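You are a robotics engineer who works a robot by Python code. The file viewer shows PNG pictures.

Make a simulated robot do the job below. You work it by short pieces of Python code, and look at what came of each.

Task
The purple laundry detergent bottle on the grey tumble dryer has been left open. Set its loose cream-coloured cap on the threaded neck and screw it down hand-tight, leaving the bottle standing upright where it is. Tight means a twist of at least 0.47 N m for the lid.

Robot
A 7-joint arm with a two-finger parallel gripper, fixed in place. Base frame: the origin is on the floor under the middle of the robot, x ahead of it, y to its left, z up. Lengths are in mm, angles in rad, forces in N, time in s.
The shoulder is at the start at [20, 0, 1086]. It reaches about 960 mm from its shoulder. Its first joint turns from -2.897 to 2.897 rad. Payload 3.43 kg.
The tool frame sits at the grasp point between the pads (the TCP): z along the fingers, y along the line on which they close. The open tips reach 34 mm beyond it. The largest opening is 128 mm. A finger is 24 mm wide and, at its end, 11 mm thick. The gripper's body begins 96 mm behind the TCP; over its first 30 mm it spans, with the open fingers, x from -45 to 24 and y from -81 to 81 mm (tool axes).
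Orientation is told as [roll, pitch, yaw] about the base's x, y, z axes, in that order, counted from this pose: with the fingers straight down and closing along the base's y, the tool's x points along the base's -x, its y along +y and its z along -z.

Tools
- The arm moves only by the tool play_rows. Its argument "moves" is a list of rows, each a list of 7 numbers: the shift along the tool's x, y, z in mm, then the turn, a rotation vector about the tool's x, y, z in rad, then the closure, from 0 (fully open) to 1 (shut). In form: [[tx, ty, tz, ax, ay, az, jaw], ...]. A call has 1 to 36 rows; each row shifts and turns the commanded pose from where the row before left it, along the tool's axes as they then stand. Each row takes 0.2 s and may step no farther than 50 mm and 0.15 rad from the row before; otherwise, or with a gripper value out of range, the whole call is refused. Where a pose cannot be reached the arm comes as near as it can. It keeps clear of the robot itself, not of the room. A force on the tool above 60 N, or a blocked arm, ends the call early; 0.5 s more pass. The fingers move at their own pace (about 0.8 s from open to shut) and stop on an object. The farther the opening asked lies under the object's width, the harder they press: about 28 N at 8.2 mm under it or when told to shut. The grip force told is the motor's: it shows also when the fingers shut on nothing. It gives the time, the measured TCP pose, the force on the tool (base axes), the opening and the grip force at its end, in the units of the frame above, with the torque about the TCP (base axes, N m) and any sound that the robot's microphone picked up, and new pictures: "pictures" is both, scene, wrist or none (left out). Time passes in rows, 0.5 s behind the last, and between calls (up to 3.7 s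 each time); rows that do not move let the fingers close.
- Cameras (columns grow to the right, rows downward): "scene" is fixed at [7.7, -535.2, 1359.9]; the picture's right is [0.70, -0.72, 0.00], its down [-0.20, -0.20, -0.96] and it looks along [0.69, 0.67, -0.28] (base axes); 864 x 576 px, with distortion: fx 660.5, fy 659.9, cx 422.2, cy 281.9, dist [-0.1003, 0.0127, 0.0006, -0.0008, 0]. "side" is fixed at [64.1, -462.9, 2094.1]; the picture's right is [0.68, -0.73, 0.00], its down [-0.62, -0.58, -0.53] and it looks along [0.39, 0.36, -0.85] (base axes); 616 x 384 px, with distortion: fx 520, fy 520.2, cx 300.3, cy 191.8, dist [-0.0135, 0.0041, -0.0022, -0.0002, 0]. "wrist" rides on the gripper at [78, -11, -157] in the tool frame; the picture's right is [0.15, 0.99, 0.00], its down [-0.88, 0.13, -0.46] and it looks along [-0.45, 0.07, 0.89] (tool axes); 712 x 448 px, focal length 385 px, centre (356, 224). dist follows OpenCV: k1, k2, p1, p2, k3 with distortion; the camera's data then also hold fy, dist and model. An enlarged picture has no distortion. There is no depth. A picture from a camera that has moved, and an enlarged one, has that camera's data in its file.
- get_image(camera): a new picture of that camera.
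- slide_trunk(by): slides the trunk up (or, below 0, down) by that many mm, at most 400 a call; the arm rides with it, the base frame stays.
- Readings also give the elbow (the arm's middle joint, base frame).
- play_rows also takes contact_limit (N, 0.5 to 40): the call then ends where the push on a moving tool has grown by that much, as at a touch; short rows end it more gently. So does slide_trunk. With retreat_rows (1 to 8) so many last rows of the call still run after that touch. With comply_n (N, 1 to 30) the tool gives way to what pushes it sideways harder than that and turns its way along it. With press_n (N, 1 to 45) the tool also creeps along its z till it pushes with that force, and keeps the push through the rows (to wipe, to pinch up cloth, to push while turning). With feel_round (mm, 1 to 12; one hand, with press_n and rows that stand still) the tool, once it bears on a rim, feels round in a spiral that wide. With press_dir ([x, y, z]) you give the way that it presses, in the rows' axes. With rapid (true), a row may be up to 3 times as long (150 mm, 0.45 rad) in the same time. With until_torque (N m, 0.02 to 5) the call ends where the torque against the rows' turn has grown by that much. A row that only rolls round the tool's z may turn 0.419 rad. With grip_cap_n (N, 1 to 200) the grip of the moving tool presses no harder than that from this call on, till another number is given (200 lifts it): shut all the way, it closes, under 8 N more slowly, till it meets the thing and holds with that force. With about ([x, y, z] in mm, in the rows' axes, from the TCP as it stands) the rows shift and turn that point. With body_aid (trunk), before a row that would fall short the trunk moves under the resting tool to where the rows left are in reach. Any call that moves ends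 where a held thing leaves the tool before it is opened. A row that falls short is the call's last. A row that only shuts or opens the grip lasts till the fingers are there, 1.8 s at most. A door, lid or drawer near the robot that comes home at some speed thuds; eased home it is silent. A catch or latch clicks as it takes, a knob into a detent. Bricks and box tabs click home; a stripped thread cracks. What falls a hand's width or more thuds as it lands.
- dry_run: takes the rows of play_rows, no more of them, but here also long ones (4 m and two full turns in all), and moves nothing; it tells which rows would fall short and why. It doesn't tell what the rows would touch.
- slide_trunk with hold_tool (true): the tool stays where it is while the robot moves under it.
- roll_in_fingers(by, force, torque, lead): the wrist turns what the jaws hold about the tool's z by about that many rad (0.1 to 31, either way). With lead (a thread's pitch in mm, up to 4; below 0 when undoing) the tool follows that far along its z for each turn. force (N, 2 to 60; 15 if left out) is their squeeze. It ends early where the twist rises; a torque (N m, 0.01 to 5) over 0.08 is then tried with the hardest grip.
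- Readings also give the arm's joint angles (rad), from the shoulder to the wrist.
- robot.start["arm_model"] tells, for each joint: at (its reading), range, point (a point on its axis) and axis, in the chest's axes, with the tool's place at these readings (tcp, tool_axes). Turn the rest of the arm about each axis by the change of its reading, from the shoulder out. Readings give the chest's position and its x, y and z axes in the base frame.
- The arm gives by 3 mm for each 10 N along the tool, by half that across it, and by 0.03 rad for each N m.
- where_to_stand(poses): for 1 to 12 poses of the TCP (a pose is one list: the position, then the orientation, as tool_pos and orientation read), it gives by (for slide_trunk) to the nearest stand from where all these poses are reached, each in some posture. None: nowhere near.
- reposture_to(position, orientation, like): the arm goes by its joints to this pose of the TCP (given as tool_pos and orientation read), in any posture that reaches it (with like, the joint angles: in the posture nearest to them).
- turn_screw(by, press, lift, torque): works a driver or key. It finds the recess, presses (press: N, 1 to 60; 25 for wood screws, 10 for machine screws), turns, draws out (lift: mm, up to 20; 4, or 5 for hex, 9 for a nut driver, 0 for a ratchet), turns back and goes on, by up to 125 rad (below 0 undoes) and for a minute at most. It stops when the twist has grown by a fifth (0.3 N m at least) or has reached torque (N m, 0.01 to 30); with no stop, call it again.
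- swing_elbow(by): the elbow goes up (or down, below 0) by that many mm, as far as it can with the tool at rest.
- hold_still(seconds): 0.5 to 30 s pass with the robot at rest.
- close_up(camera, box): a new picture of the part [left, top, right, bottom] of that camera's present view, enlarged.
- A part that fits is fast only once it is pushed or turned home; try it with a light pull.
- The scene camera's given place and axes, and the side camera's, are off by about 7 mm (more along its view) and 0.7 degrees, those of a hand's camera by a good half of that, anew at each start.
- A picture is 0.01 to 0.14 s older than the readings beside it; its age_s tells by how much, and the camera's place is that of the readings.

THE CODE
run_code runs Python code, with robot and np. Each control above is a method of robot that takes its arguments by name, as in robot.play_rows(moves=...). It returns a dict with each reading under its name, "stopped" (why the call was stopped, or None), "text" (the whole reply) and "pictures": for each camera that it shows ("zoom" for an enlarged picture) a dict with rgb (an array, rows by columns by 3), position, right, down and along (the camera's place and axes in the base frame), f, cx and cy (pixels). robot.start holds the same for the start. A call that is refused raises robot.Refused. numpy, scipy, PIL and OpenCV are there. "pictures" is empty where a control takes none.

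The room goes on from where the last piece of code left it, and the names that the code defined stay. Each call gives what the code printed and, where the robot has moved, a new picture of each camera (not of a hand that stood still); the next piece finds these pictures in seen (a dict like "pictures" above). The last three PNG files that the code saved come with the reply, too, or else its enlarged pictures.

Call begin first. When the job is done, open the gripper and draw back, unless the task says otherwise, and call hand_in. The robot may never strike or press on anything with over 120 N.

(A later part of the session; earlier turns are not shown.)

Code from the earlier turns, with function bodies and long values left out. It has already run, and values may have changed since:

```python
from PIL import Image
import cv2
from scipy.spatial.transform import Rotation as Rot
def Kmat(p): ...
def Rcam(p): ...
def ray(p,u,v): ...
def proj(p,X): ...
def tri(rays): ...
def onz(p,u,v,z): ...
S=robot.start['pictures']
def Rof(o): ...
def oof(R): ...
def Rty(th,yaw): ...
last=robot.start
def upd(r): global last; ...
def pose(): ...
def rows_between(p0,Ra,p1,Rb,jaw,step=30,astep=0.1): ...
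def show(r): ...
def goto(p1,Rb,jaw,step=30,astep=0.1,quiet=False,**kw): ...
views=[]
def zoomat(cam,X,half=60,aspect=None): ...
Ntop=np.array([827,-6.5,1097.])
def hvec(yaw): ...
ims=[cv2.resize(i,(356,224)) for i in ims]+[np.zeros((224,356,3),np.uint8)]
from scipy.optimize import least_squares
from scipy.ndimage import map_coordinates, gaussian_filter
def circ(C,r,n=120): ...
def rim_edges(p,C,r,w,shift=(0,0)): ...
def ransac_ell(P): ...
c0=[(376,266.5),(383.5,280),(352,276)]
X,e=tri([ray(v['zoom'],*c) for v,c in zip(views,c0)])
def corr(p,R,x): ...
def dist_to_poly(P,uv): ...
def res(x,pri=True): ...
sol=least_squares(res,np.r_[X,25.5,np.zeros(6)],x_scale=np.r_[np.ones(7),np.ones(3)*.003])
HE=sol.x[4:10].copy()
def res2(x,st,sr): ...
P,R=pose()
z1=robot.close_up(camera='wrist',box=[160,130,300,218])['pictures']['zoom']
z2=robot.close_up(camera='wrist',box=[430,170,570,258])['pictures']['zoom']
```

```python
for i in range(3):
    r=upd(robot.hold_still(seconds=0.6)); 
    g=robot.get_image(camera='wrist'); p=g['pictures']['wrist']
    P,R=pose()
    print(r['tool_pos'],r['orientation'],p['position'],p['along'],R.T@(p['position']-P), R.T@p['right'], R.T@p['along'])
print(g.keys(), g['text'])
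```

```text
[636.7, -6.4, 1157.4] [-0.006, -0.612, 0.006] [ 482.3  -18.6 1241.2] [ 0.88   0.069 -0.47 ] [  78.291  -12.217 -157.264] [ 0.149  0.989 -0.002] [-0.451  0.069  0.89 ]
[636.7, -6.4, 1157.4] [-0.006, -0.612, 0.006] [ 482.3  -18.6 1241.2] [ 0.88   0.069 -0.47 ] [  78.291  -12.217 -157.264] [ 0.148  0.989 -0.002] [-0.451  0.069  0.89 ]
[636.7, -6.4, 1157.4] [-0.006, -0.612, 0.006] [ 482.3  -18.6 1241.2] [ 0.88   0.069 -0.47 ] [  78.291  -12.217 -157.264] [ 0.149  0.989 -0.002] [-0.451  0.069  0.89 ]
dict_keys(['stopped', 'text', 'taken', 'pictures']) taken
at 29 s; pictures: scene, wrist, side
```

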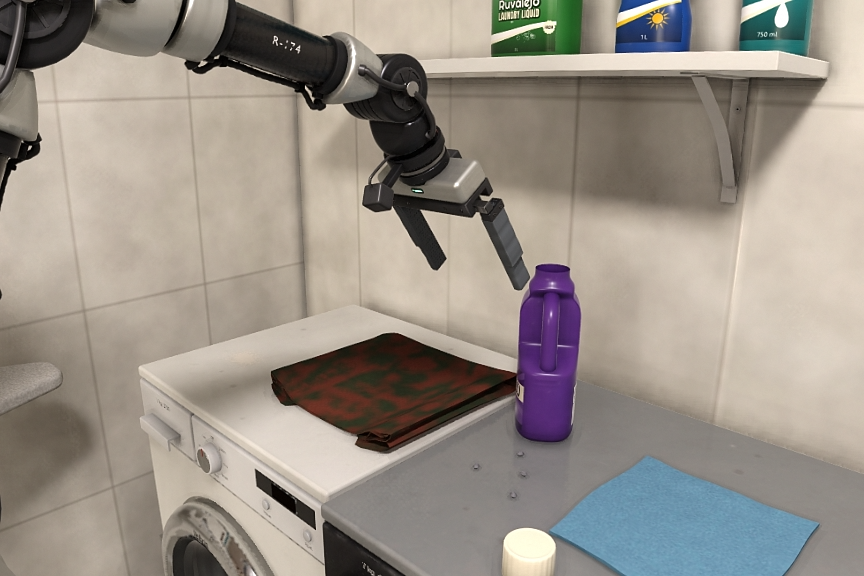

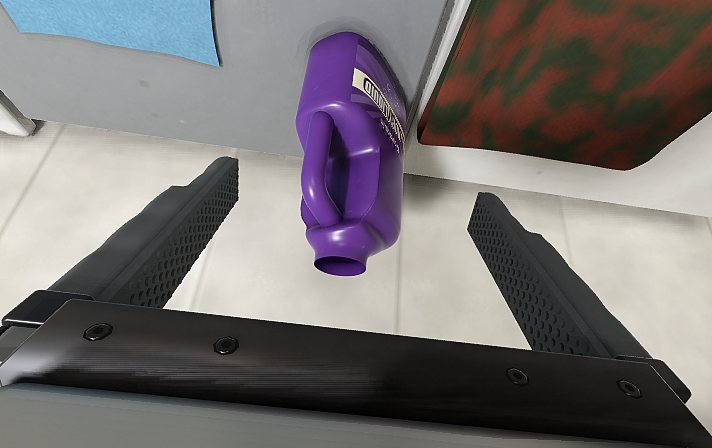

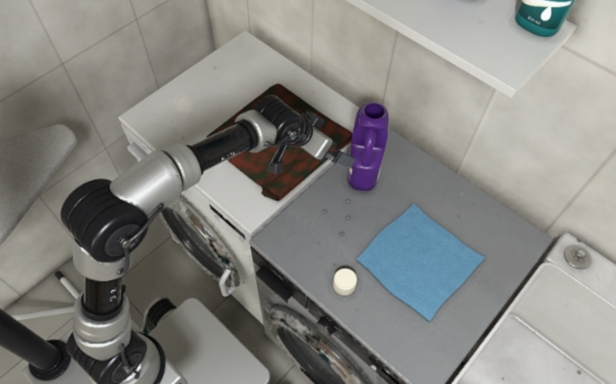

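```python
tm=np.mean([v['R'].T@(v['zoom']['position']-v['tcp']) for v in views],0)
Rm=Rot.from_matrix([v['R'].T@Rcam(v['zoom']) for v in views]).mean().as_matrix()
print(tm,Rm.T)
def setpose(p,pos,Rc):
    q=dict(p); q['position']=pos; q['right'],q['down'],q['along']=Rc.T; return q
def intool(p,he): return setpose(p,tm+he[:3],Rot.from_rotvec(he[3:6]).as_matrix()@Rm)
def fused(p,P,R,w=0.5):
    Rc=Rot.from_matrix([R@Rm,Rcam(p)]).mean(weights=[w,1-w]).as_matrix()
    return setpose(p,w*(P+R@tm)+(1-w)*np.array(p['position']),Rc)
def res3(x,w):
    out=[]
    for i,v in enumerate(views):
        n=x[12+6*i:18+6*i]
        q=corr(fused(v['zoom'],v['tcp'],v['R'],w),v['R'],x[4:10]+n)
        out.append(dist_to_poly(v['E'],proj(q,circ(x[:3],x[3],180)))/np.sqrt(len(v['E']))*6)
        out.append(n[:3]/0.5); out.append(n[3:]/0.0015)
    out.append(x[4:7]/3); out.append(x[7:10]/0.006)
    hw,tz=x[10:12]
    out.append([(hw-11.5)/1,(tz-34)/0.7])
    out.append(((proj(intool(z1,x[4:10]),[[hw,-64.2,tz],[-hw,-64.2,tz]])-[[399,146],[400,358]])/4).ravel())
    out.append(((proj(intool(z2,x[4:10]),[[hw,64.2,tz],[-hw,64.2,tz]])-[[247,111],[188,305]])/4).ravel())
    return np.concatenate(out)
for w in (0.01,0.99,0.5):
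    x0=np.r_[834,-4.4,1102,26,np.zeros(6),11.5,34,np.zeros(6*len(views))]
    sc=np.r_[np.ones(7),np.ones(3)*.003,1,1,np.tile([1,1,1,.003,.003,.003],len(views))]
    s3=least_squares(res3,x0,x_scale=sc,args=(w,),max_nfev=10)
    print(w,s3.x[:12], s3.cost); print(np.sqrt(np.diag(np.linalg.inv(s3.jac.T@s3.jac)))[:12]); print(s3.fun[-10:])
HE=s3.x[4:10].copy(); NECK=s3.x[:3].copy(); RN=s3.x[3]
```

```text
[  78.021  -11.607 -157.166] [[ 0.147  0.989 -0.001]
 [-0.88   0.13  -0.456]
 [-0.451  0.068  0.89 ]]
0.01 [ 834.266   -4.645 1102.018   25.953    2.831   -0.606   -2.598    0.003
    0.001    0.004   11.835   33.627] 16.236651386506747
[0.554 0.341 0.434 0.076 0.349 0.66  0.733 0.002 0.001 0.002 0.226 0.623]
[ 0.335 -0.533  0.521  0.13  -0.054 -0.243 -0.248  0.044 -0.663  0.171]
0.99 [ 833.711   -4.336 1102.262   25.891    2.732   -1.283   -2.197    0.
    0.       0.002   11.818   33.736] 10.18939009499105
[0.554 0.341 0.433 0.076 0.348 0.66  0.733 0.002 0.001 0.002 0.225 0.623]
[ 0.318 -0.378  0.37  -0.064 -0.295 -0.402 -0.095  0.151 -0.597  0.201]
0.5 [ 833.986   -4.492 1102.141   25.921    2.781   -0.938   -2.394    0.002
    0.       0.003   11.827   33.683] 8.029218409608648
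[0.554 0.341 0.434 0.076 0.349 0.66  0.733 0.002 0.001 0.002 0.225 0.623]
[ 0.327 -0.453  0.443  0.034 -0.176 -0.322 -0.169  0.096 -0.627  0.185]
at 29 s; pictures: none, as the robot has not moved
```

```python
CAP=np.array([524,-195,885.])
R=Rty(50,-20)
tgt=CAP-hvec(-20)*30+[0,0,110]
p0,Ra=pose()
print(robot.dry_run(moves=rows_between(p0,Ra,tgt,R,0,30,0.1))['text'])
goto(tgt,R,0,step=20,astep=0.06)
upd(robot.hold_still(seconds=0.7)); show(last)
cviews=[zoomat('wrist',CAP-[0,0,20],110)]
```

```text
every row is in reach
{'time_s': 32.5, 'stopped': None, 'tool_pos': [496.0, -184.6, 994.0], 'orientation': [0.007, -0.872, -0.352], 'ft_force': [0.7, 0.6, -0.3], 'torque': [0.01, -0.01, 0.0], 'gripper_width': 128.4, 'finger_force': 0.0, 'joint angles': [0.501, 0.19, 0.122, 2.396, -0.049, -0.316, 0.01]}
{'time_s': 33.2, 'stopped': None, 'tool_pos': [496.2, -184.6, 994.2], 'orientation': [0.005, -0.87, -0.353], 'ft_force': [0.1, -0.3, -0.1], 'torque': [0.03, 0.03, 0.03], 'gripper_width': 128.4, 'finger_force': 0.1, 'joint angles': [0.497, 0.188, 0.119, 2.395, -0.044, -0.312, 0.005]}
at 33 s; pictures: scene, wrist, side, 064_zoom.png
```

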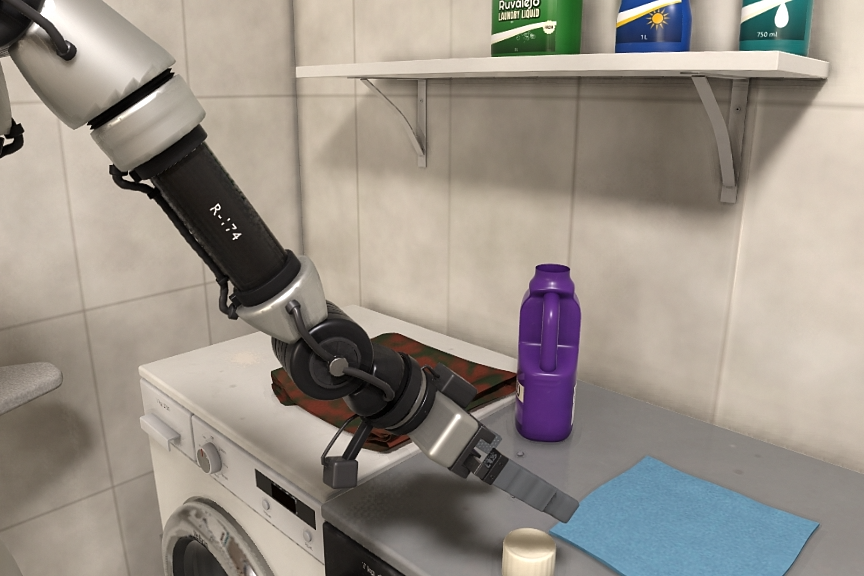

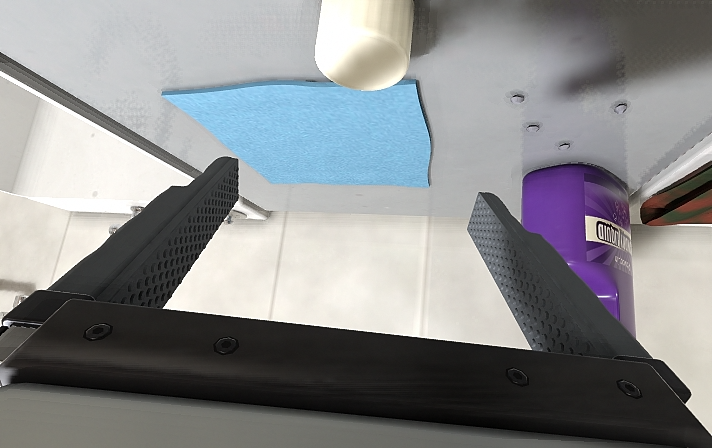

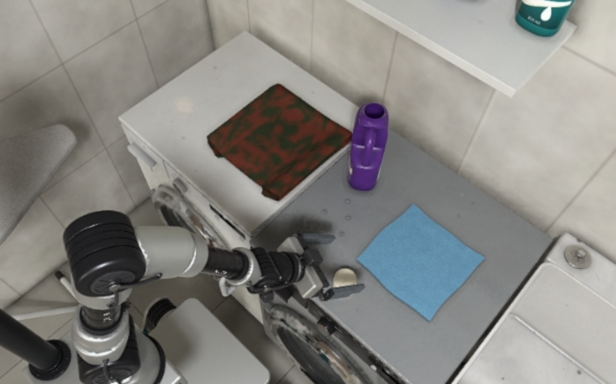

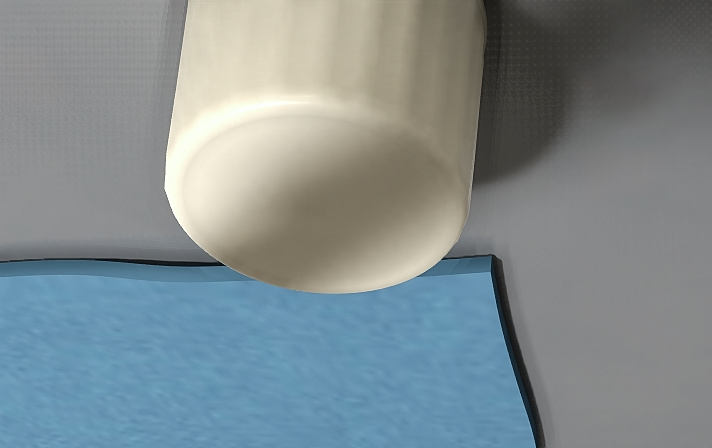

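```python
cviews=[]
for yaw,back,z in [(-20,35,935),(-45,35,935),(5,25,940)]:
    R=Rty(50,yaw); tgt=CAP-hvec(yaw)*back; tgt[2]=z
    if yaw==5:
        p0,Ra=pose(); print(robot.dry_run(moves=rows_between(p0,Ra,tgt,R,0,30,0.1))['text'])
    goto(tgt,R,0,step=15,astep=0.05,quiet=True)
    upd(robot.hold_still(seconds=0.7)); show(last)
    cviews.append(zoomat('wrist',CAP-[0,0,20],125))
```

```text
{'time_s': 35.3, 'stopped': None, 'tool_pos': [490.3, -182.4, 934.5], 'orientation': [0.006, -0.869, -0.351], 'ft_force': [0.0, -0.6, -0.3], 'torque': [0.02, 0.03, 0.0], 'gripper_width': 128.4, 'finger_force': 0.0, 'joint angles': [0.478, 0.353, 0.096, 2.436, -0.024, -0.515, -0.026]}
{'time_s': 38.4, 'stopped': None, 'tool_pos': [498.9, -172.0, 936.6], 'orientation': [-0.002, -0.881, -0.786], 'ft_force': [0.7, -0.4, -0.6], 'torque': [-0.02, -0.03, -0.02], 'gripper_width': 128.4, 'finger_force': 0.1, 'joint angles': [-0.012, 0.407, -0.124, 2.335, 1.005, -0.572, -0.407]}
every row is in reach
{'time_s': 43.2, 'stopped': None, 'tool_pos': [499.1, -197.5, 940.6], 'orientation': [-0.008, -0.874, 0.092], 'ft_force': [-1.1, -0.6, -0.8], 'torque': [-0.06, 0.03, -0.01], 'gripper_width': 128.4, 'finger_force': 0.0, 'joint angles': [0.916, 0.426, 0.312, 2.292, -1.077, -0.492, 0.415]}
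at 43 s; pictures: scene, wrist, side, 069_zoom.png, 073_zoom.png, 078_zoom.png
```

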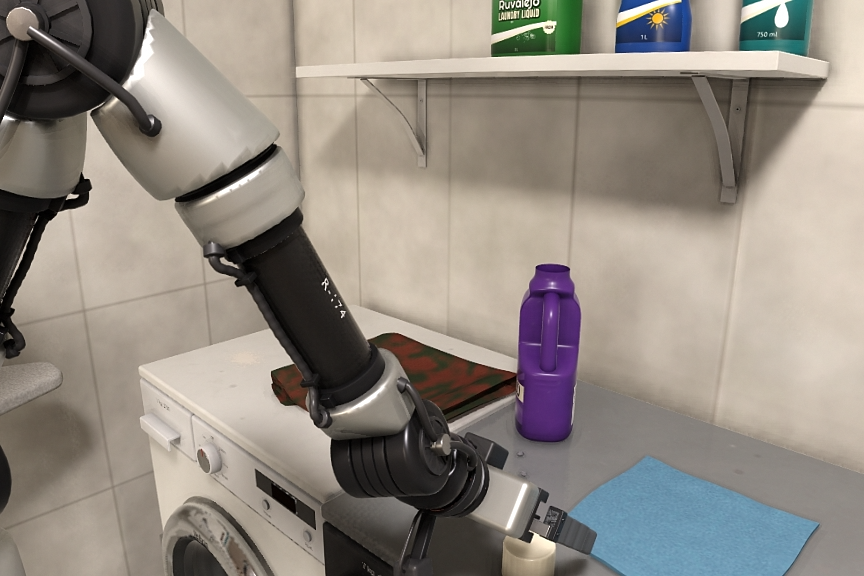

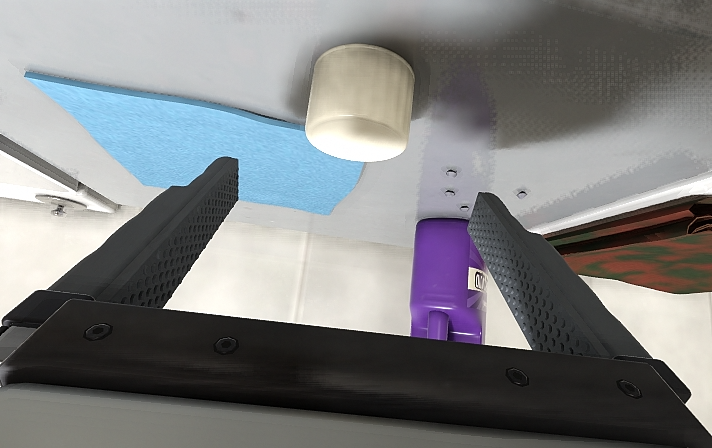

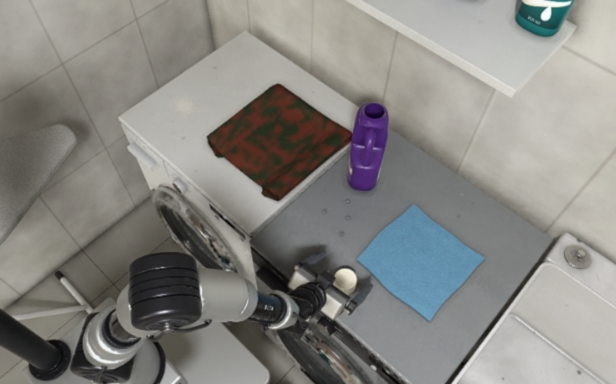

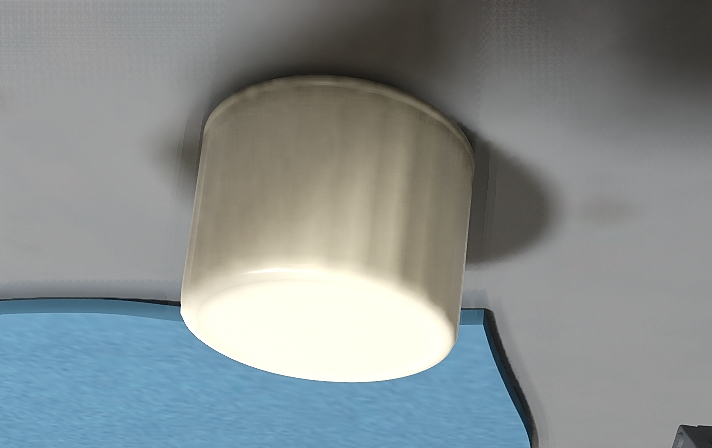

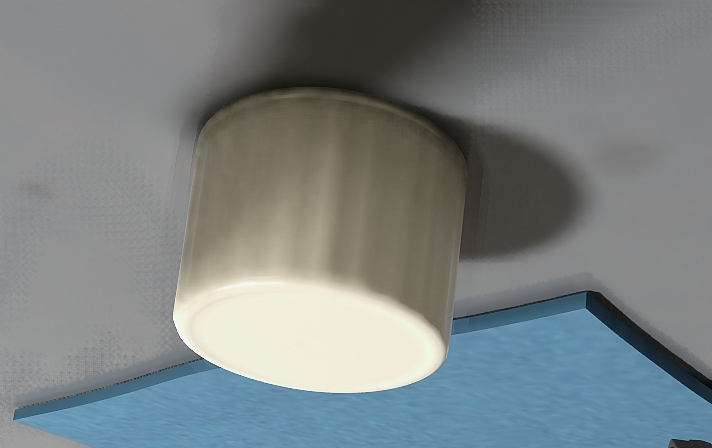

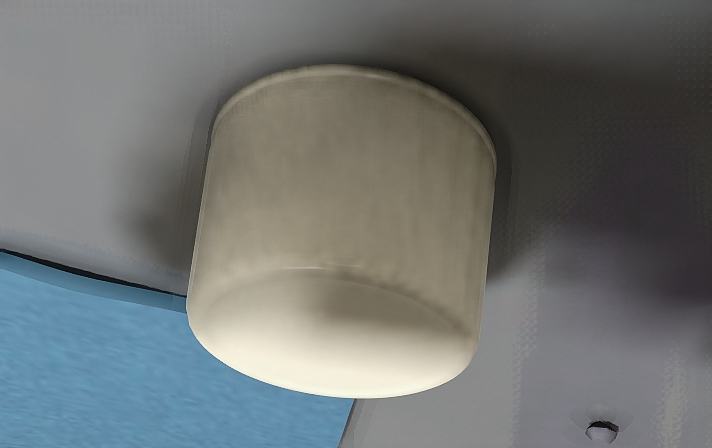

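```python
def capsil(p,C,r0,r1,h,Rc=np.eye(3),f=2.5):
    pts=[circ([0,0,0],r0,90),circ([0,0,h-f],r1,90),circ([0,0,h-f*.3],r1-f*.3,90),circ([0,0,h],r1-f,90)]
    uv=proj(p,np.vstack(pts)@Rc.T+C)
    idx=cv2.convexHull(uv.astype(np.float32),returnPoints=False)[:,0]
    return uv[idx]
def resample(uv,n=150):
    q=np.vstack([uv,uv[:1]]); s=np.r_[0,np.cumsum(np.linalg.norm(np.diff(q,axis=0),axis=1))]
    t=np.linspace(0,s[-1],n,endpoint=False); return np.c_[np.interp(t,s,q[:,0]),np.interp(t,s,q[:,1])]
def edges_near(p,uv,w,thr=0.8):
    g=gaussian_filter(p['rgb'].astype(float),(0.8,0.8,0))
    t=np.roll(uv,-1,0)-np.roll(uv,1,0); t/=np.linalg.norm(t,axis=1)[:,None]; n=np.c_[t[:,1],-t[:,0]]
    s=np.arange(-w,w+.01,.25); out=[]
    for q,nn in zip(uv,n):
        pts=q+s[:,None]*nn
        v=np.stack([map_coordinates(g[...,c],[pts[:,1],pts[:,0]],order=1,mode='nearest') for c in range(3)],1)
        d=np.linalg.norm(np.gradient(v,axis=0),axis=1); i=d.argmax()
        if 2<i<len(s)-3 and d[i]>thr: out.append(q+s[i]*nn)
    return np.array(out)
def cam(v,key='zoom'): return corr(fused(v[key],v['tcp'],v['R']),v['R'],HE)
man=[np.array([(322,74),(205,125),(473,160),(181,305),(459,335),(345,382),(250,366),(420,371),(250,88),(410,97)],float),
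np.array([(305,86),(198,135),(467,165),(174,315),(449,352),(350,392),(250,378),(410,382),(240,97),(400,106)],float),
np.array([(335,64),(214,130),(496,165),(187,300),(480,340),(370,398),(260,378),(440,386),(260,81),(430,86)],float)]
def rc(x,E): return np.concatenate([dist_to_poly(e,capsil(cam(v),x[:3],*x[3:6])) for v,e in zip(cviews,E)])
s=least_squares(rc,[524,-195,845,29,28,45],args=(man,)); print(s.x,np.std(s.fun))
E=[edges_near(v['zoom'],resample(capsil(cam(v),s.x[:3],*s.x[3:6])),8) for v in cviews]
s=least_squares(rc,s.x,args=(E,),loss='soft_l1'); print(s.x,np.std(s.fun))
CAPX=s.x.copy()
for i,v in enumerate(cviews):
    s1=least_squares(lambda c:dist_to_poly(E[i],capsil(cam(v),c,*CAPX[3:6])),CAPX[:3],loss='soft_l1'); print(s1.x,np.std(s1.fun))
im=cviews[0]['zoom']['rgb'].copy()
cv2.polylines(im,[capsil(cam(cviews[0]),CAPX[:3],*CAPX[3:6]).round().astype(np.int32)],True,(255,0,0),1)
Image.fromarray(im).save('a.png')
```

```text
[ 518.662 -199.693  851.4     28.286   28.052   39.336] 2.462509012309276
[ 518.868 -200.039  851.509   28.3     27.937   39.532] 2.88195204001851
[ 518.48  -199.418  850.552] 1.2166020759519964
[ 519.011 -200.377  851.558] 1.8910167777017266
[ 519.002 -200.122  851.697] 0.8936054098068991
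at 43 s; pictures: a.png
```

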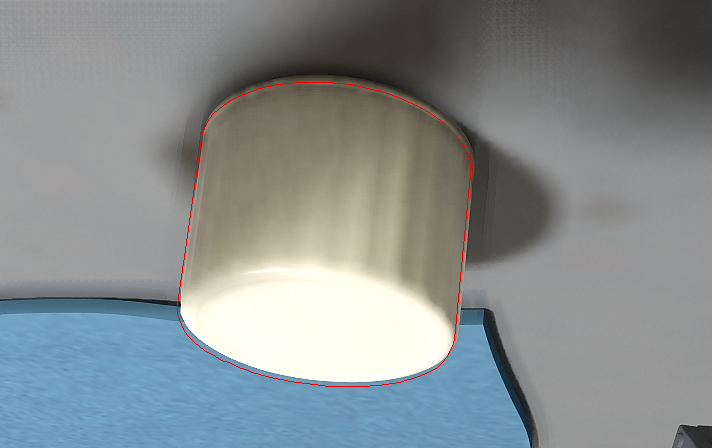

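```python
D=18.
R=Rty(50,-20)
G=np.array([CAPX[0],CAPX[1],851.2+25])-R[:,2]*D
goto(G+[0,0,45],R,0.2,step=15,astep=0.05)
goto(G,R,0.2,step=8,astep=0.05,contact_limit=6)
upd(robot.hold_still(seconds=0.7)); show(last); print(G)
v=zoomat('wrist',CAPX[:3]+[0,0,20],150)
s=robot.close_up(camera='side',box=[290,235,400,320])
```

```text
{'time_s': 45.5, 'stopped': None, 'tool_pos': [505.5, -195.3, 932.5], 'orientation': [0.004, -0.867, -0.347], 'ft_force': [-0.5, -0.4, 0.2], 'torque': [0.01, 0.01, -0.01], 'gripper_width': 102.1, 'finger_force': 0.0, 'joint angles': [0.452, 0.387, 0.056, 2.374, -0.063, -0.487, 0.005]}
{'time_s': 47.9, 'stopped': None, 'tool_pos': [508.4, -193.7, 885.3], 'orientation': [-0.005, -0.874, -0.35], 'ft_force': [0.6, -0.2, 0.0], 'torque': [-0.03, 0.02, 0.0], 'gripper_width': 102.1, 'finger_force': 0.0, 'joint angles': [0.428, 0.534, 0.038, 2.365, -0.033, -0.63, -0.017]}
{'time_s': 48.6, 'stopped': None, 'tool_pos': [508.4, -193.7, 885.3], 'orientation': [-0.003, -0.873, -0.35], 'ft_force': [-0.7, -0.1, -0.5], 'torque': [-0.04, -0.04, -0.02], 'gripper_width': 102.1, 'finger_force': 0.1, 'joint angles': [0.429, 0.532, 0.04, 2.365, -0.033, -0.628, -0.017]}
[ 505.911 -195.323  887.77 ]
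at 49 s; pictures: scene, wrist, side, 084_zoom.png, 085_zoom.png
```

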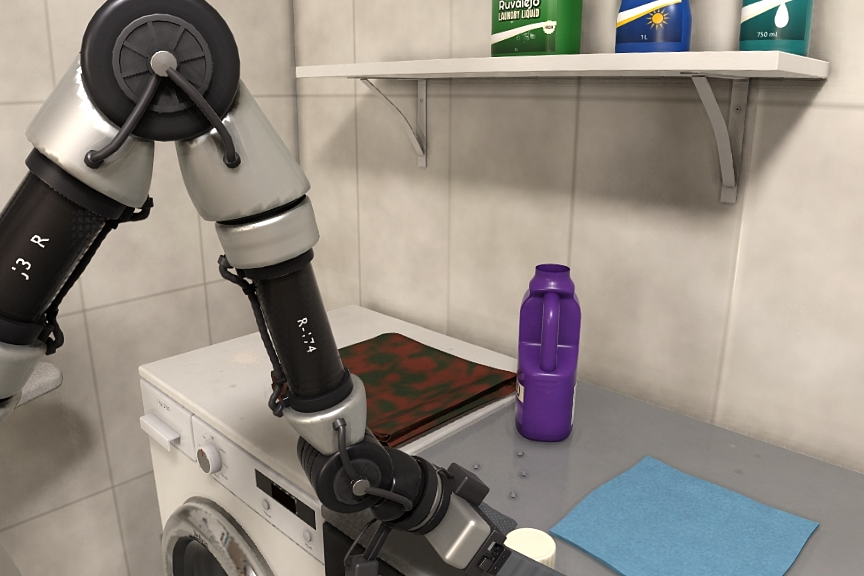

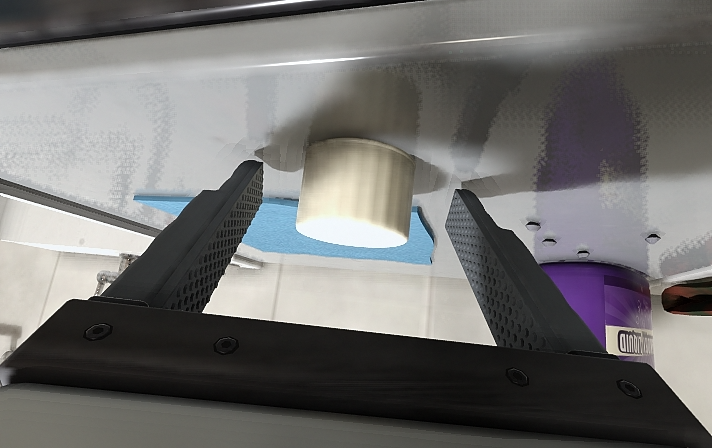

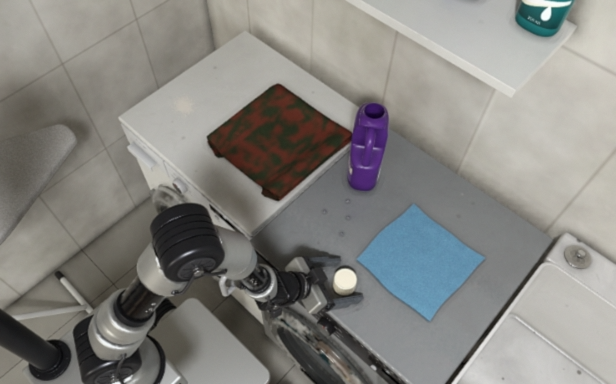

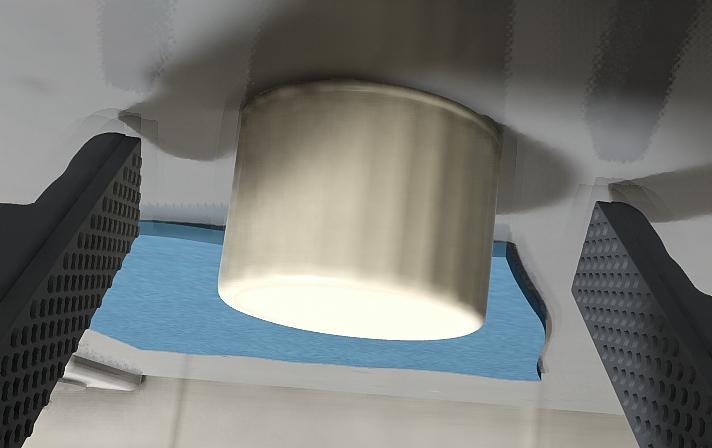

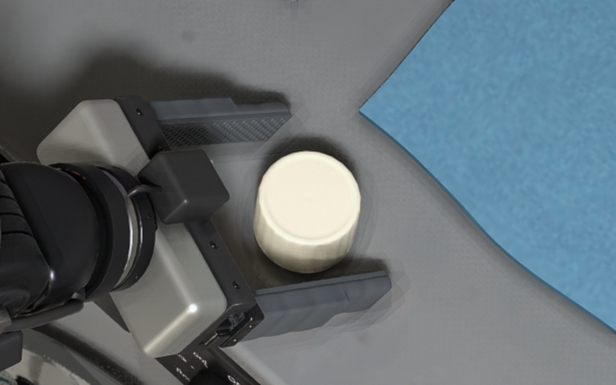

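```python
def fitcap_tool(z,C0,up,free_tilt=False,ws=(20,8,5)):
    q=intool(z,HE)
    ex=np.cross([0,1,0],up); ex/=np.linalg.norm(ex); Rc0=np.c_[ex,np.cross(up,ex),up]
    x=np.r_[C0,0,0]
    def sil(x): return capsil(q,x[:3],*CAPX[3:6],Rc=Rc0@Rot.from_rotvec([x[3],x[4],0]).as_matrix())
    for w in ws:
        E=edges_near(z,resample(sil(x)),w)
        s=least_squares(lambda x:np.r_[dist_to_poly(E,sil(x)),x[3:]*(10 if free_tilt else 1e4)],x,loss='cauchy',x_scale=[1,1,1,.02,.02]); x=s.x
    im=z['rgb'].copy(); cv2.polylines(im,[sil(x).round().astype(np.int32)],True,(255,0,0),1)
    return x,(Rc0@Rot.from_rotvec([x[3],x[4],0]).as_matrix())[:,2],np.median(np.abs(s.fun)),im
P,R=pose(); up=R.T@[0,0,1]
x,u,e,im=fitcap_tool(v['zoom'],R.T@(CAPX[:3]-P),up); print(x,e,R.T@(CAPX[:3]-P), P+R@x[:3])
print('want', np.array([0,0,D])-25*up)
Image.fromarray(im).save('a.png')
```

```text
[19.073 -1.587 32.454 -0.     0.   ] 0.5408241208595128 [18.178 -2.272 30.919] [ 519.668 -199.606  849.836]
want [19.156  0.048 34.063]
at 49 s; pictures: a.png
```

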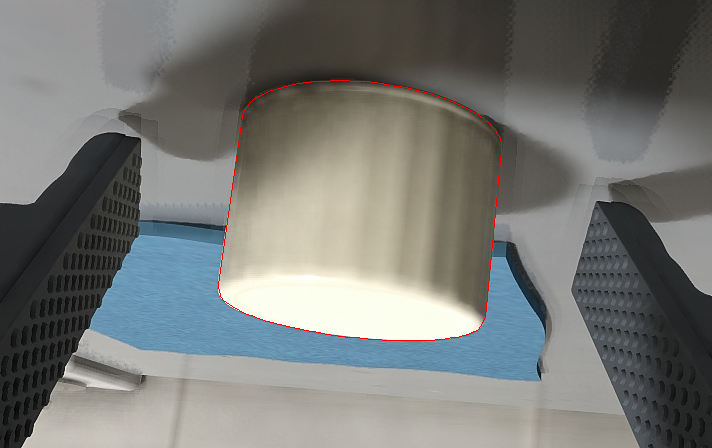

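```python
r=upd(robot.play_rows(moves=[[0,-1.5,-1.0,0,0,0,0.3],[0,0,0,0,0,0,0.48],[0,0,0,0,0,0,0.48]])); show(r)
r=upd(robot.play_rows(moves=[[0,0,0,0,0,0,1.0],[0,0,0,0,0,0,1.0],[0,0,0,0,0,0,1.0]],grip_cap_n=8)); show(r)
r=upd(robot.play_rows(moves=[[0,0,0,0,0,0,1.0],[0,0,0,0,0,0,1.0],[0,0,0,0,0,0,1.0]],grip_cap_n=200)); show(r)
vg=zoomat('wrist',CAPX[:3]+[0,0,20],150)
P,R=pose(); up=R.T@[0,0,1]
x,u,e,im=fitcap_tool(vg['zoom'],[19,0,33.5],up); print(x,e,up)
x,u,e,im=fitcap_tool(vg['zoom'],[19,0,33.5],up,True); print(x,e,u)
Image.fromarray(im).save('a.png')
```

```text
{'time_s': 49.5, 'stopped': None, 'tool_pos': [507.2, -195.0, 886.4], 'orientation': [-0.003, -0.873, -0.35], 'ft_force': [-0.3, 0.1, -0.4], 'torque': [-0.01, 0.02, 0.02], 'gripper_width': 66.9, 'finger_force': 0.0, 'joint angles': [0.433, 0.529, 0.04, 2.367, -0.037, -0.627, -0.016]}
{'time_s': 51.1, 'stopped': None, 'tool_pos': [507.2, -195.0, 886.4], 'orientation': [-0.003, -0.873, -0.35], 'ft_force': [-0.1, -0.1, -0.8], 'torque': [0.0, 0.01, 0.02], 'gripper_width': 57.3, 'finger_force': 7.5, 'joint angles': [0.433, 0.529, 0.04, 2.367, -0.037, -0.627, -0.016]}
{'time_s': 51.8, 'stopped': None, 'tool_pos': [507.2, -195.0, 886.4], 'orientation': [-0.003, -0.873, -0.35], 'ft_force': [0.2, 0.9, -0.2], 'torque': [0.03, 0.0, 0.0], 'gripper_width': 56.8, 'finger_force': 26.7, 'joint angles': [0.433, 0.529, 0.04, 2.367, -0.037, -0.627, -0.016]}
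[19.713 -0.281 33.191 -0.     0.   ] 0.5654891909783211 [-0.766 -0.002 -0.643]
[19.958 -0.348 32.484 -0.002  0.015] 0.402323893046901 [-0.776 -0.    -0.631]
at 52 s; pictures: scene, wrist, side, a.png
```

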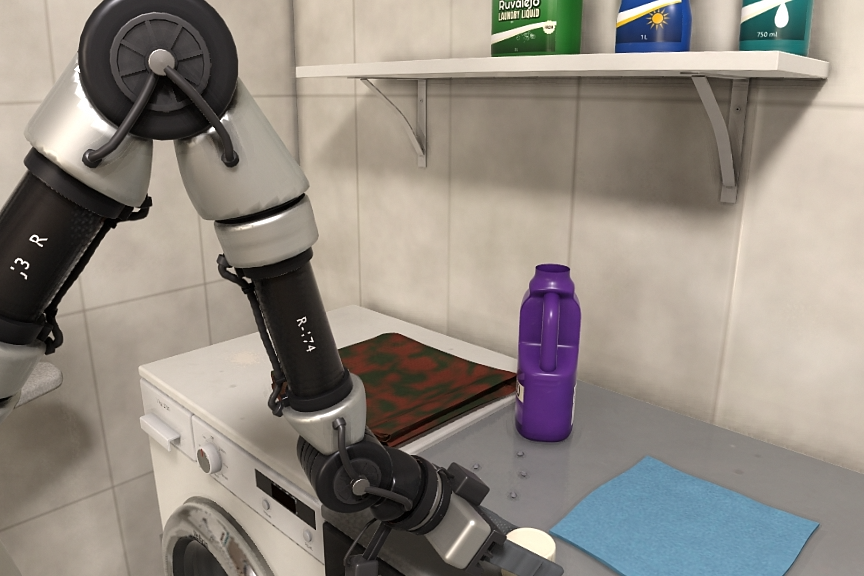

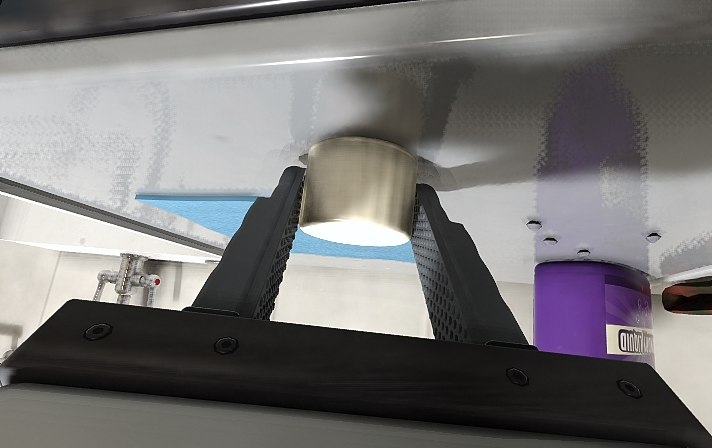

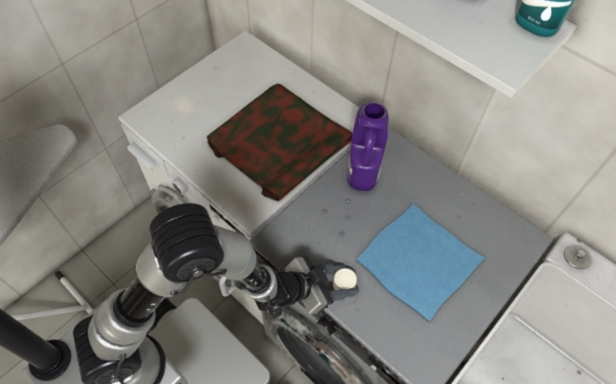

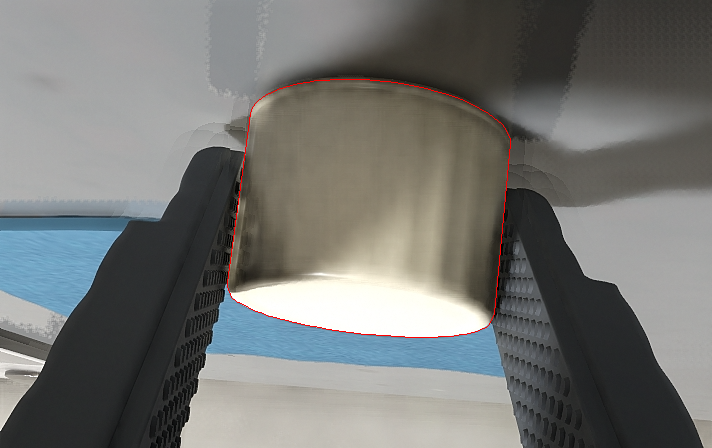

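```python
CB=np.array([19.7,-0.1,33.2]); UP=np.array([-np.sin(np.radians(50)),0,-np.cos(np.radians(50))])
P,R=pose()
goto(P+[0,0,30],R,1,step=8)
goto(P+[50,20,150],Rty(50,-20),1,step=20)
R=Rty(50,-25)
T=NECK+[0,0,40]-R@CB
goto(T-hvec(-25)*100+[0,0,10],R,1,step=25)
goto(T-[0,0,15],R,1,step=12)
upd(robot.hold_still(seconds=0.7)); show(last); print(T-[0,0,15])
vw=zoomat('wrist',NECK+[0,0,25],150)
vs=zoomat('scene',NECK+[0,0,25],72)
```

```text
{'time_s': 53.1, 'stopped': None, 'tool_pos': [505.2, -196.1, 916.9], 'orientation': [-0.001, -0.872, -0.35], 'ft_force': [-0.2, -0.8, 0.2], 'torque': [0.0, -0.02, 0.0], 'gripper_width': 56.8, 'finger_force': 26.2, 'joint angles': [0.442, 0.433, 0.044, 2.379, -0.049, -0.543, -0.005]}
{'time_s': 55.1, 'stopped': None, 'tool_pos': [557.9, -173.7, 1039.0], 'orientation': [-0.006, -0.872, -0.349], 'ft_force': [0.1, -0.4, 0.1], 'torque': [0.02, 0.0, -0.01], 'gripper_width': 56.8, 'finger_force': 26.2, 'joint angles': [0.185, 0.206, -0.115, 2.187, 0.22, -0.124, -0.168]}
{'time_s': 58.3, 'stopped': None, 'tool_pos': [731.5, 40.0, 1185.7], 'orientation': [0.013, -0.874, -0.439], 'ft_force': [-0.2, -0.4, -0.2], 'torque': [-0.03, 0.02, 0.01], 'gripper_width': 56.8, 'finger_force': 26.9, 'joint angles': [-0.909, 0.812, -1.286, 1.307, 0.593, 0.691, 0.241]}
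{'time_s': 60.7, 'stopped': None, 'tool_pos': [820.2, 1.9, 1169.1], 'orientation': [-0.003, -0.887, -0.44], 'ft_force': [-1.6, 1.0, 4.8], 'torque': [-0.13, -0.06, -0.05], 'gripper_width': 56.8, 'finger_force': 26.3, 'joint angles': [-0.552, 0.995, -1.157, 0.859, 0.642, 0.813, 0.309]}
{'time_s': 61.4, 'stopped': None, 'tool_pos': [820.4, 1.9, 1169.1], 'orientation': [-0.003, -0.887, -0.44], 'ft_force': [-1.9, 0.5, 4.9], 'torque': [-0.16, -0.04, -0.04], 'gripper_width': 56.8, 'finger_force': 26.3, 'joint angles': [-0.552, 0.997, -1.157, 0.859, 0.642, 0.812, 0.307]}
[ 822.455    0.995 1163.572]
at 61 s; pictures: scene, wrist, side, 099_zoom.png, 101_zoom.png
```

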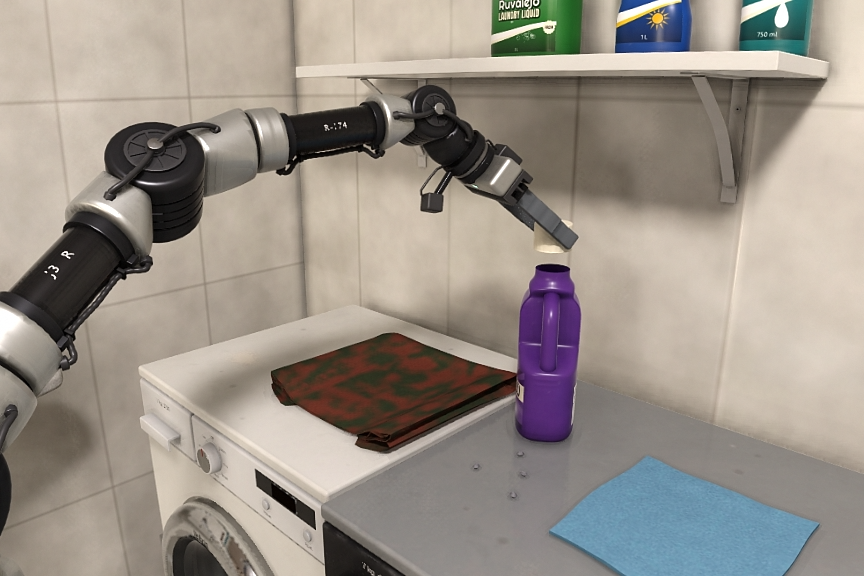

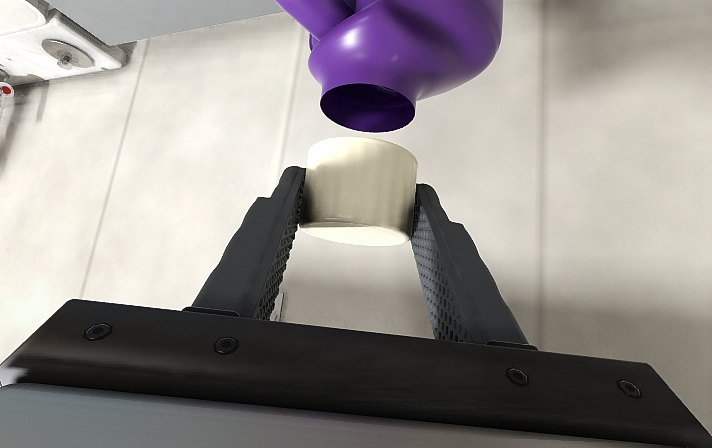

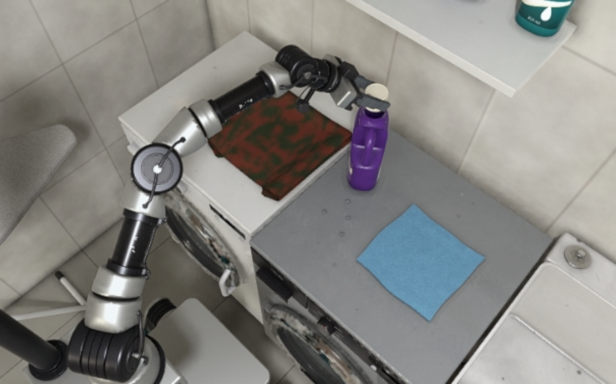

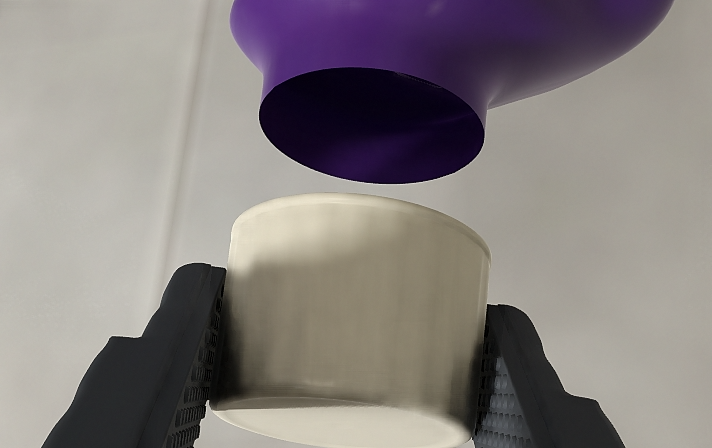

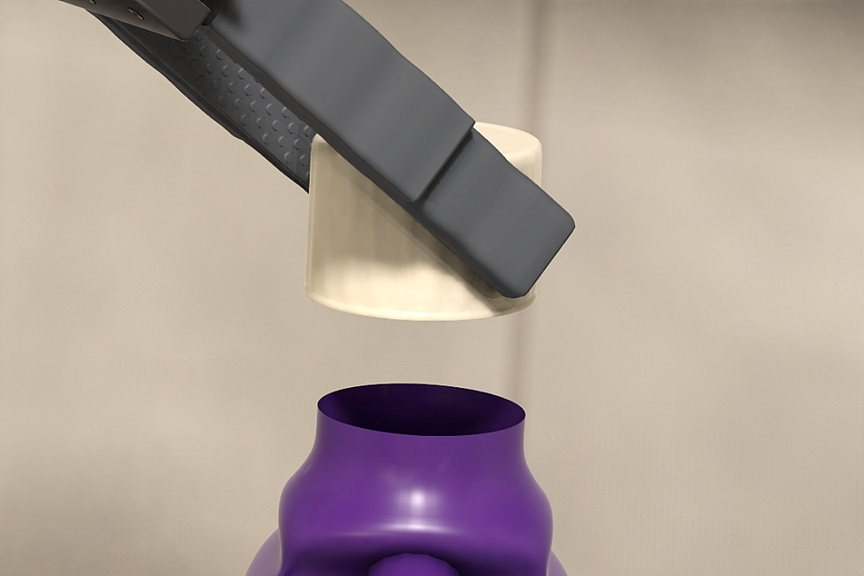

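```python
def shift(d,jaw=1,n=1,still=0,**kw):
    P,R=pose(); t=R.T@np.array(d,float)/n
    rows=[[*map(float,t),0,0,0,jaw]]*n+[[0,0,0,0,0,0,jaw]]*still
    r=upd(robot.play_rows(moves=rows,**kw)); show(r); return r
vs0=vs; vw0=vw
r=shift([0,0,15],n=3,still=4)
vs=zoomat('scene',NECK+[0,0,25],72)
vw=zoomat('wrist',NECK+[0,0,25],150)
def rimfit_img(z,C,w=25):
    E=ransac_ell(rim_edges(z,C,RN,w)); return E,cv2.fitEllipse(E.astype(np.float32))
o=tri([ray(S['scene'],552.5,268.5),ray(S['side'],374,110.5)])[0]
NS=onz(vs0['zoom'],421,409,1097)
print(rimfit_img(vs0['zoom'],NS,10)[1]); print(rimfit_img(vs['zoom'],NS,10)[1])
print(proj(vs['zoom'],onz(S['scene'],552.5,268.5,1097)))
```

```text
{'time_s': 62.8, 'stopped': None, 'tool_pos': [821.5, 1.9, 1180.6], 'orientation': [0.002, -0.874, -0.443], 'ft_force': [-0.7, 0.4, -0.2], 'torque': [0.02, 0.02, -0.06], 'gripper_width': 56.8, 'finger_force': 26.9, 'joint angles': [-0.524, 0.991, -1.152, 0.801, 0.637, 0.862, 0.318]}
((420.9819641113281, 409.2174377441406), (52.30751037597656, 208.8740692138672), 92.9355697631836)
((420.761962890625, 409.18060302734375), (52.204193115234375, 208.82293701171875), 92.93829345703125)
[[419.067 411.148]]
at 63 s; pictures: scene, wrist, side, 105_zoom.png, 107_zoom.png
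```

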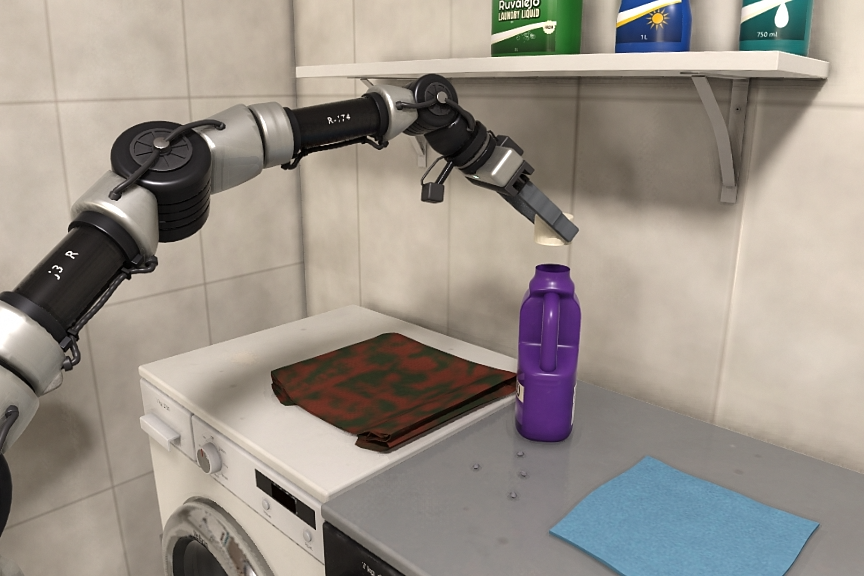

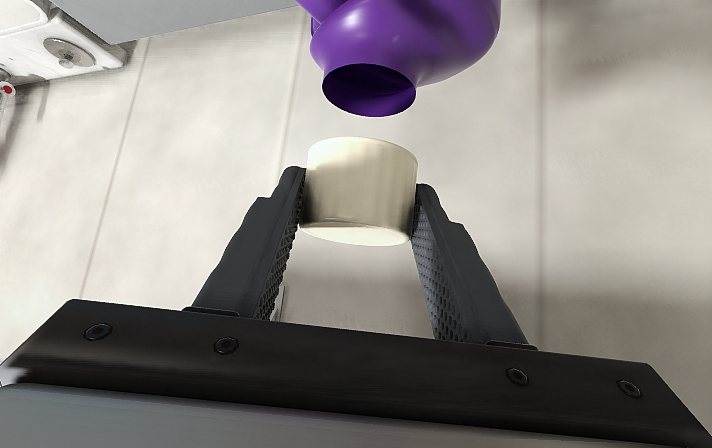

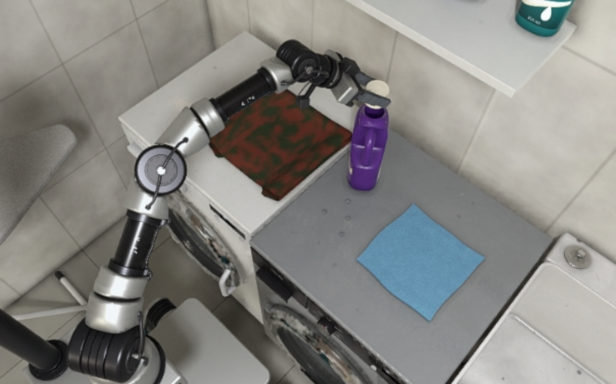

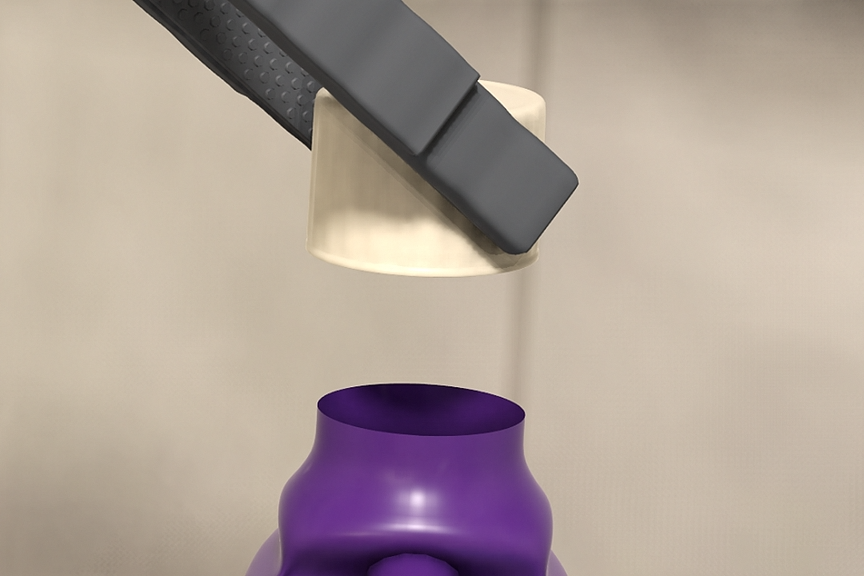

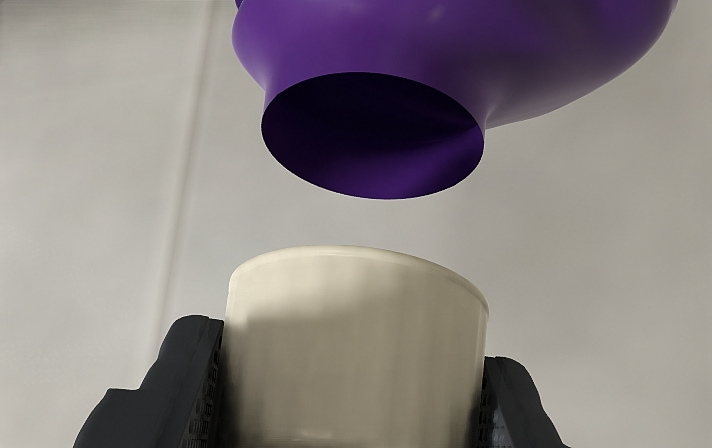

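```python
def neck_in_tool(v):
    P,R=v['tcp'],v['R']; q=intool(v['zoom'],HE)
    qb=setpose(q,P+R@q['position'],R@Rcam(q))
    E=ransac_ell(rim_edges(qb,NECK,RN,16))
    s=least_squares(lambda c:dist_to_poly(E,proj(qb,circ(c,RN,180))),NECK,loss='soft_l1')
    return s.x,np.std(s.fun)
# scene camera: shift so that the rim agrees with NECK
Es,_=rimfit_img(vs['zoom'],NS,10)
s=least_squares(lambda c:dist_to_poly(Es,proj(vs['zoom'],circ(c,RN,180))),NS); print('scene neck',s.x,np.std(s.fun))
SOFF=NECK-s.x
def scam(z):
    q=dict(z); q['position']=np.array(z['position'])+SOFF; return q
dview=(NECK-S['scene']['position']); dview[2]=0; dview/=np.linalg.norm(dview); dlat=np.array([dview[1],-dview[0],0])
for a,b in((vw0,vs0),(vw,vs)):
    n,e=neck_in_tool(a); c=a['tcp']+a['R']@CB
    print('wrist: neck',n,e,'cap',c,'cap-neck',c-n,' lat(scene)',(c-n)@dlat)
    im=b['zoom']['rgb'].copy(); q=scam(b['zoom'])
    cc=NECK+(c-n)
    cv2.polylines(im,[capsil(q,cc,*CAPX[3:6]).round().astype(np.int32)],True,(255,0,0),1)
    cv2.polylines(im,[proj(q,circ(NECK,RN)).round().astype(np.int32)],True,(0,255,0),1)
    Image.fromarray(im).save('a.png' if a is vw0 else 'b.png')
x,u,e,im=fitcap_tool(vw0['zoom'],CB,UP,True); print(x,u,e)
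```

```text
scene neck [ 827.94    -8.661 1098.357] 0.26143972953411443
wrist: neck [ 834.576   -6.003 1102.286] 0.12659019145358358 cap [ 832.339   -3.941 1132.855] cap-neck [-2.236  2.061 30.569]  lat(scene) -2.9430485171860603
wrist: neck [ 835.209   -5.925 1102.702] 0.12389533502770071 cap [ 833.067   -3.625 1144.185] cap-neck [-2.142  2.3   41.483]  lat(scene) -3.0928651930822464
[19.975 -0.457 33.222 -0.008  0.004] [-0.769  0.008 -0.64 ] 0.4369335136912108
at 63 s; pictures: a.png, b.png
```

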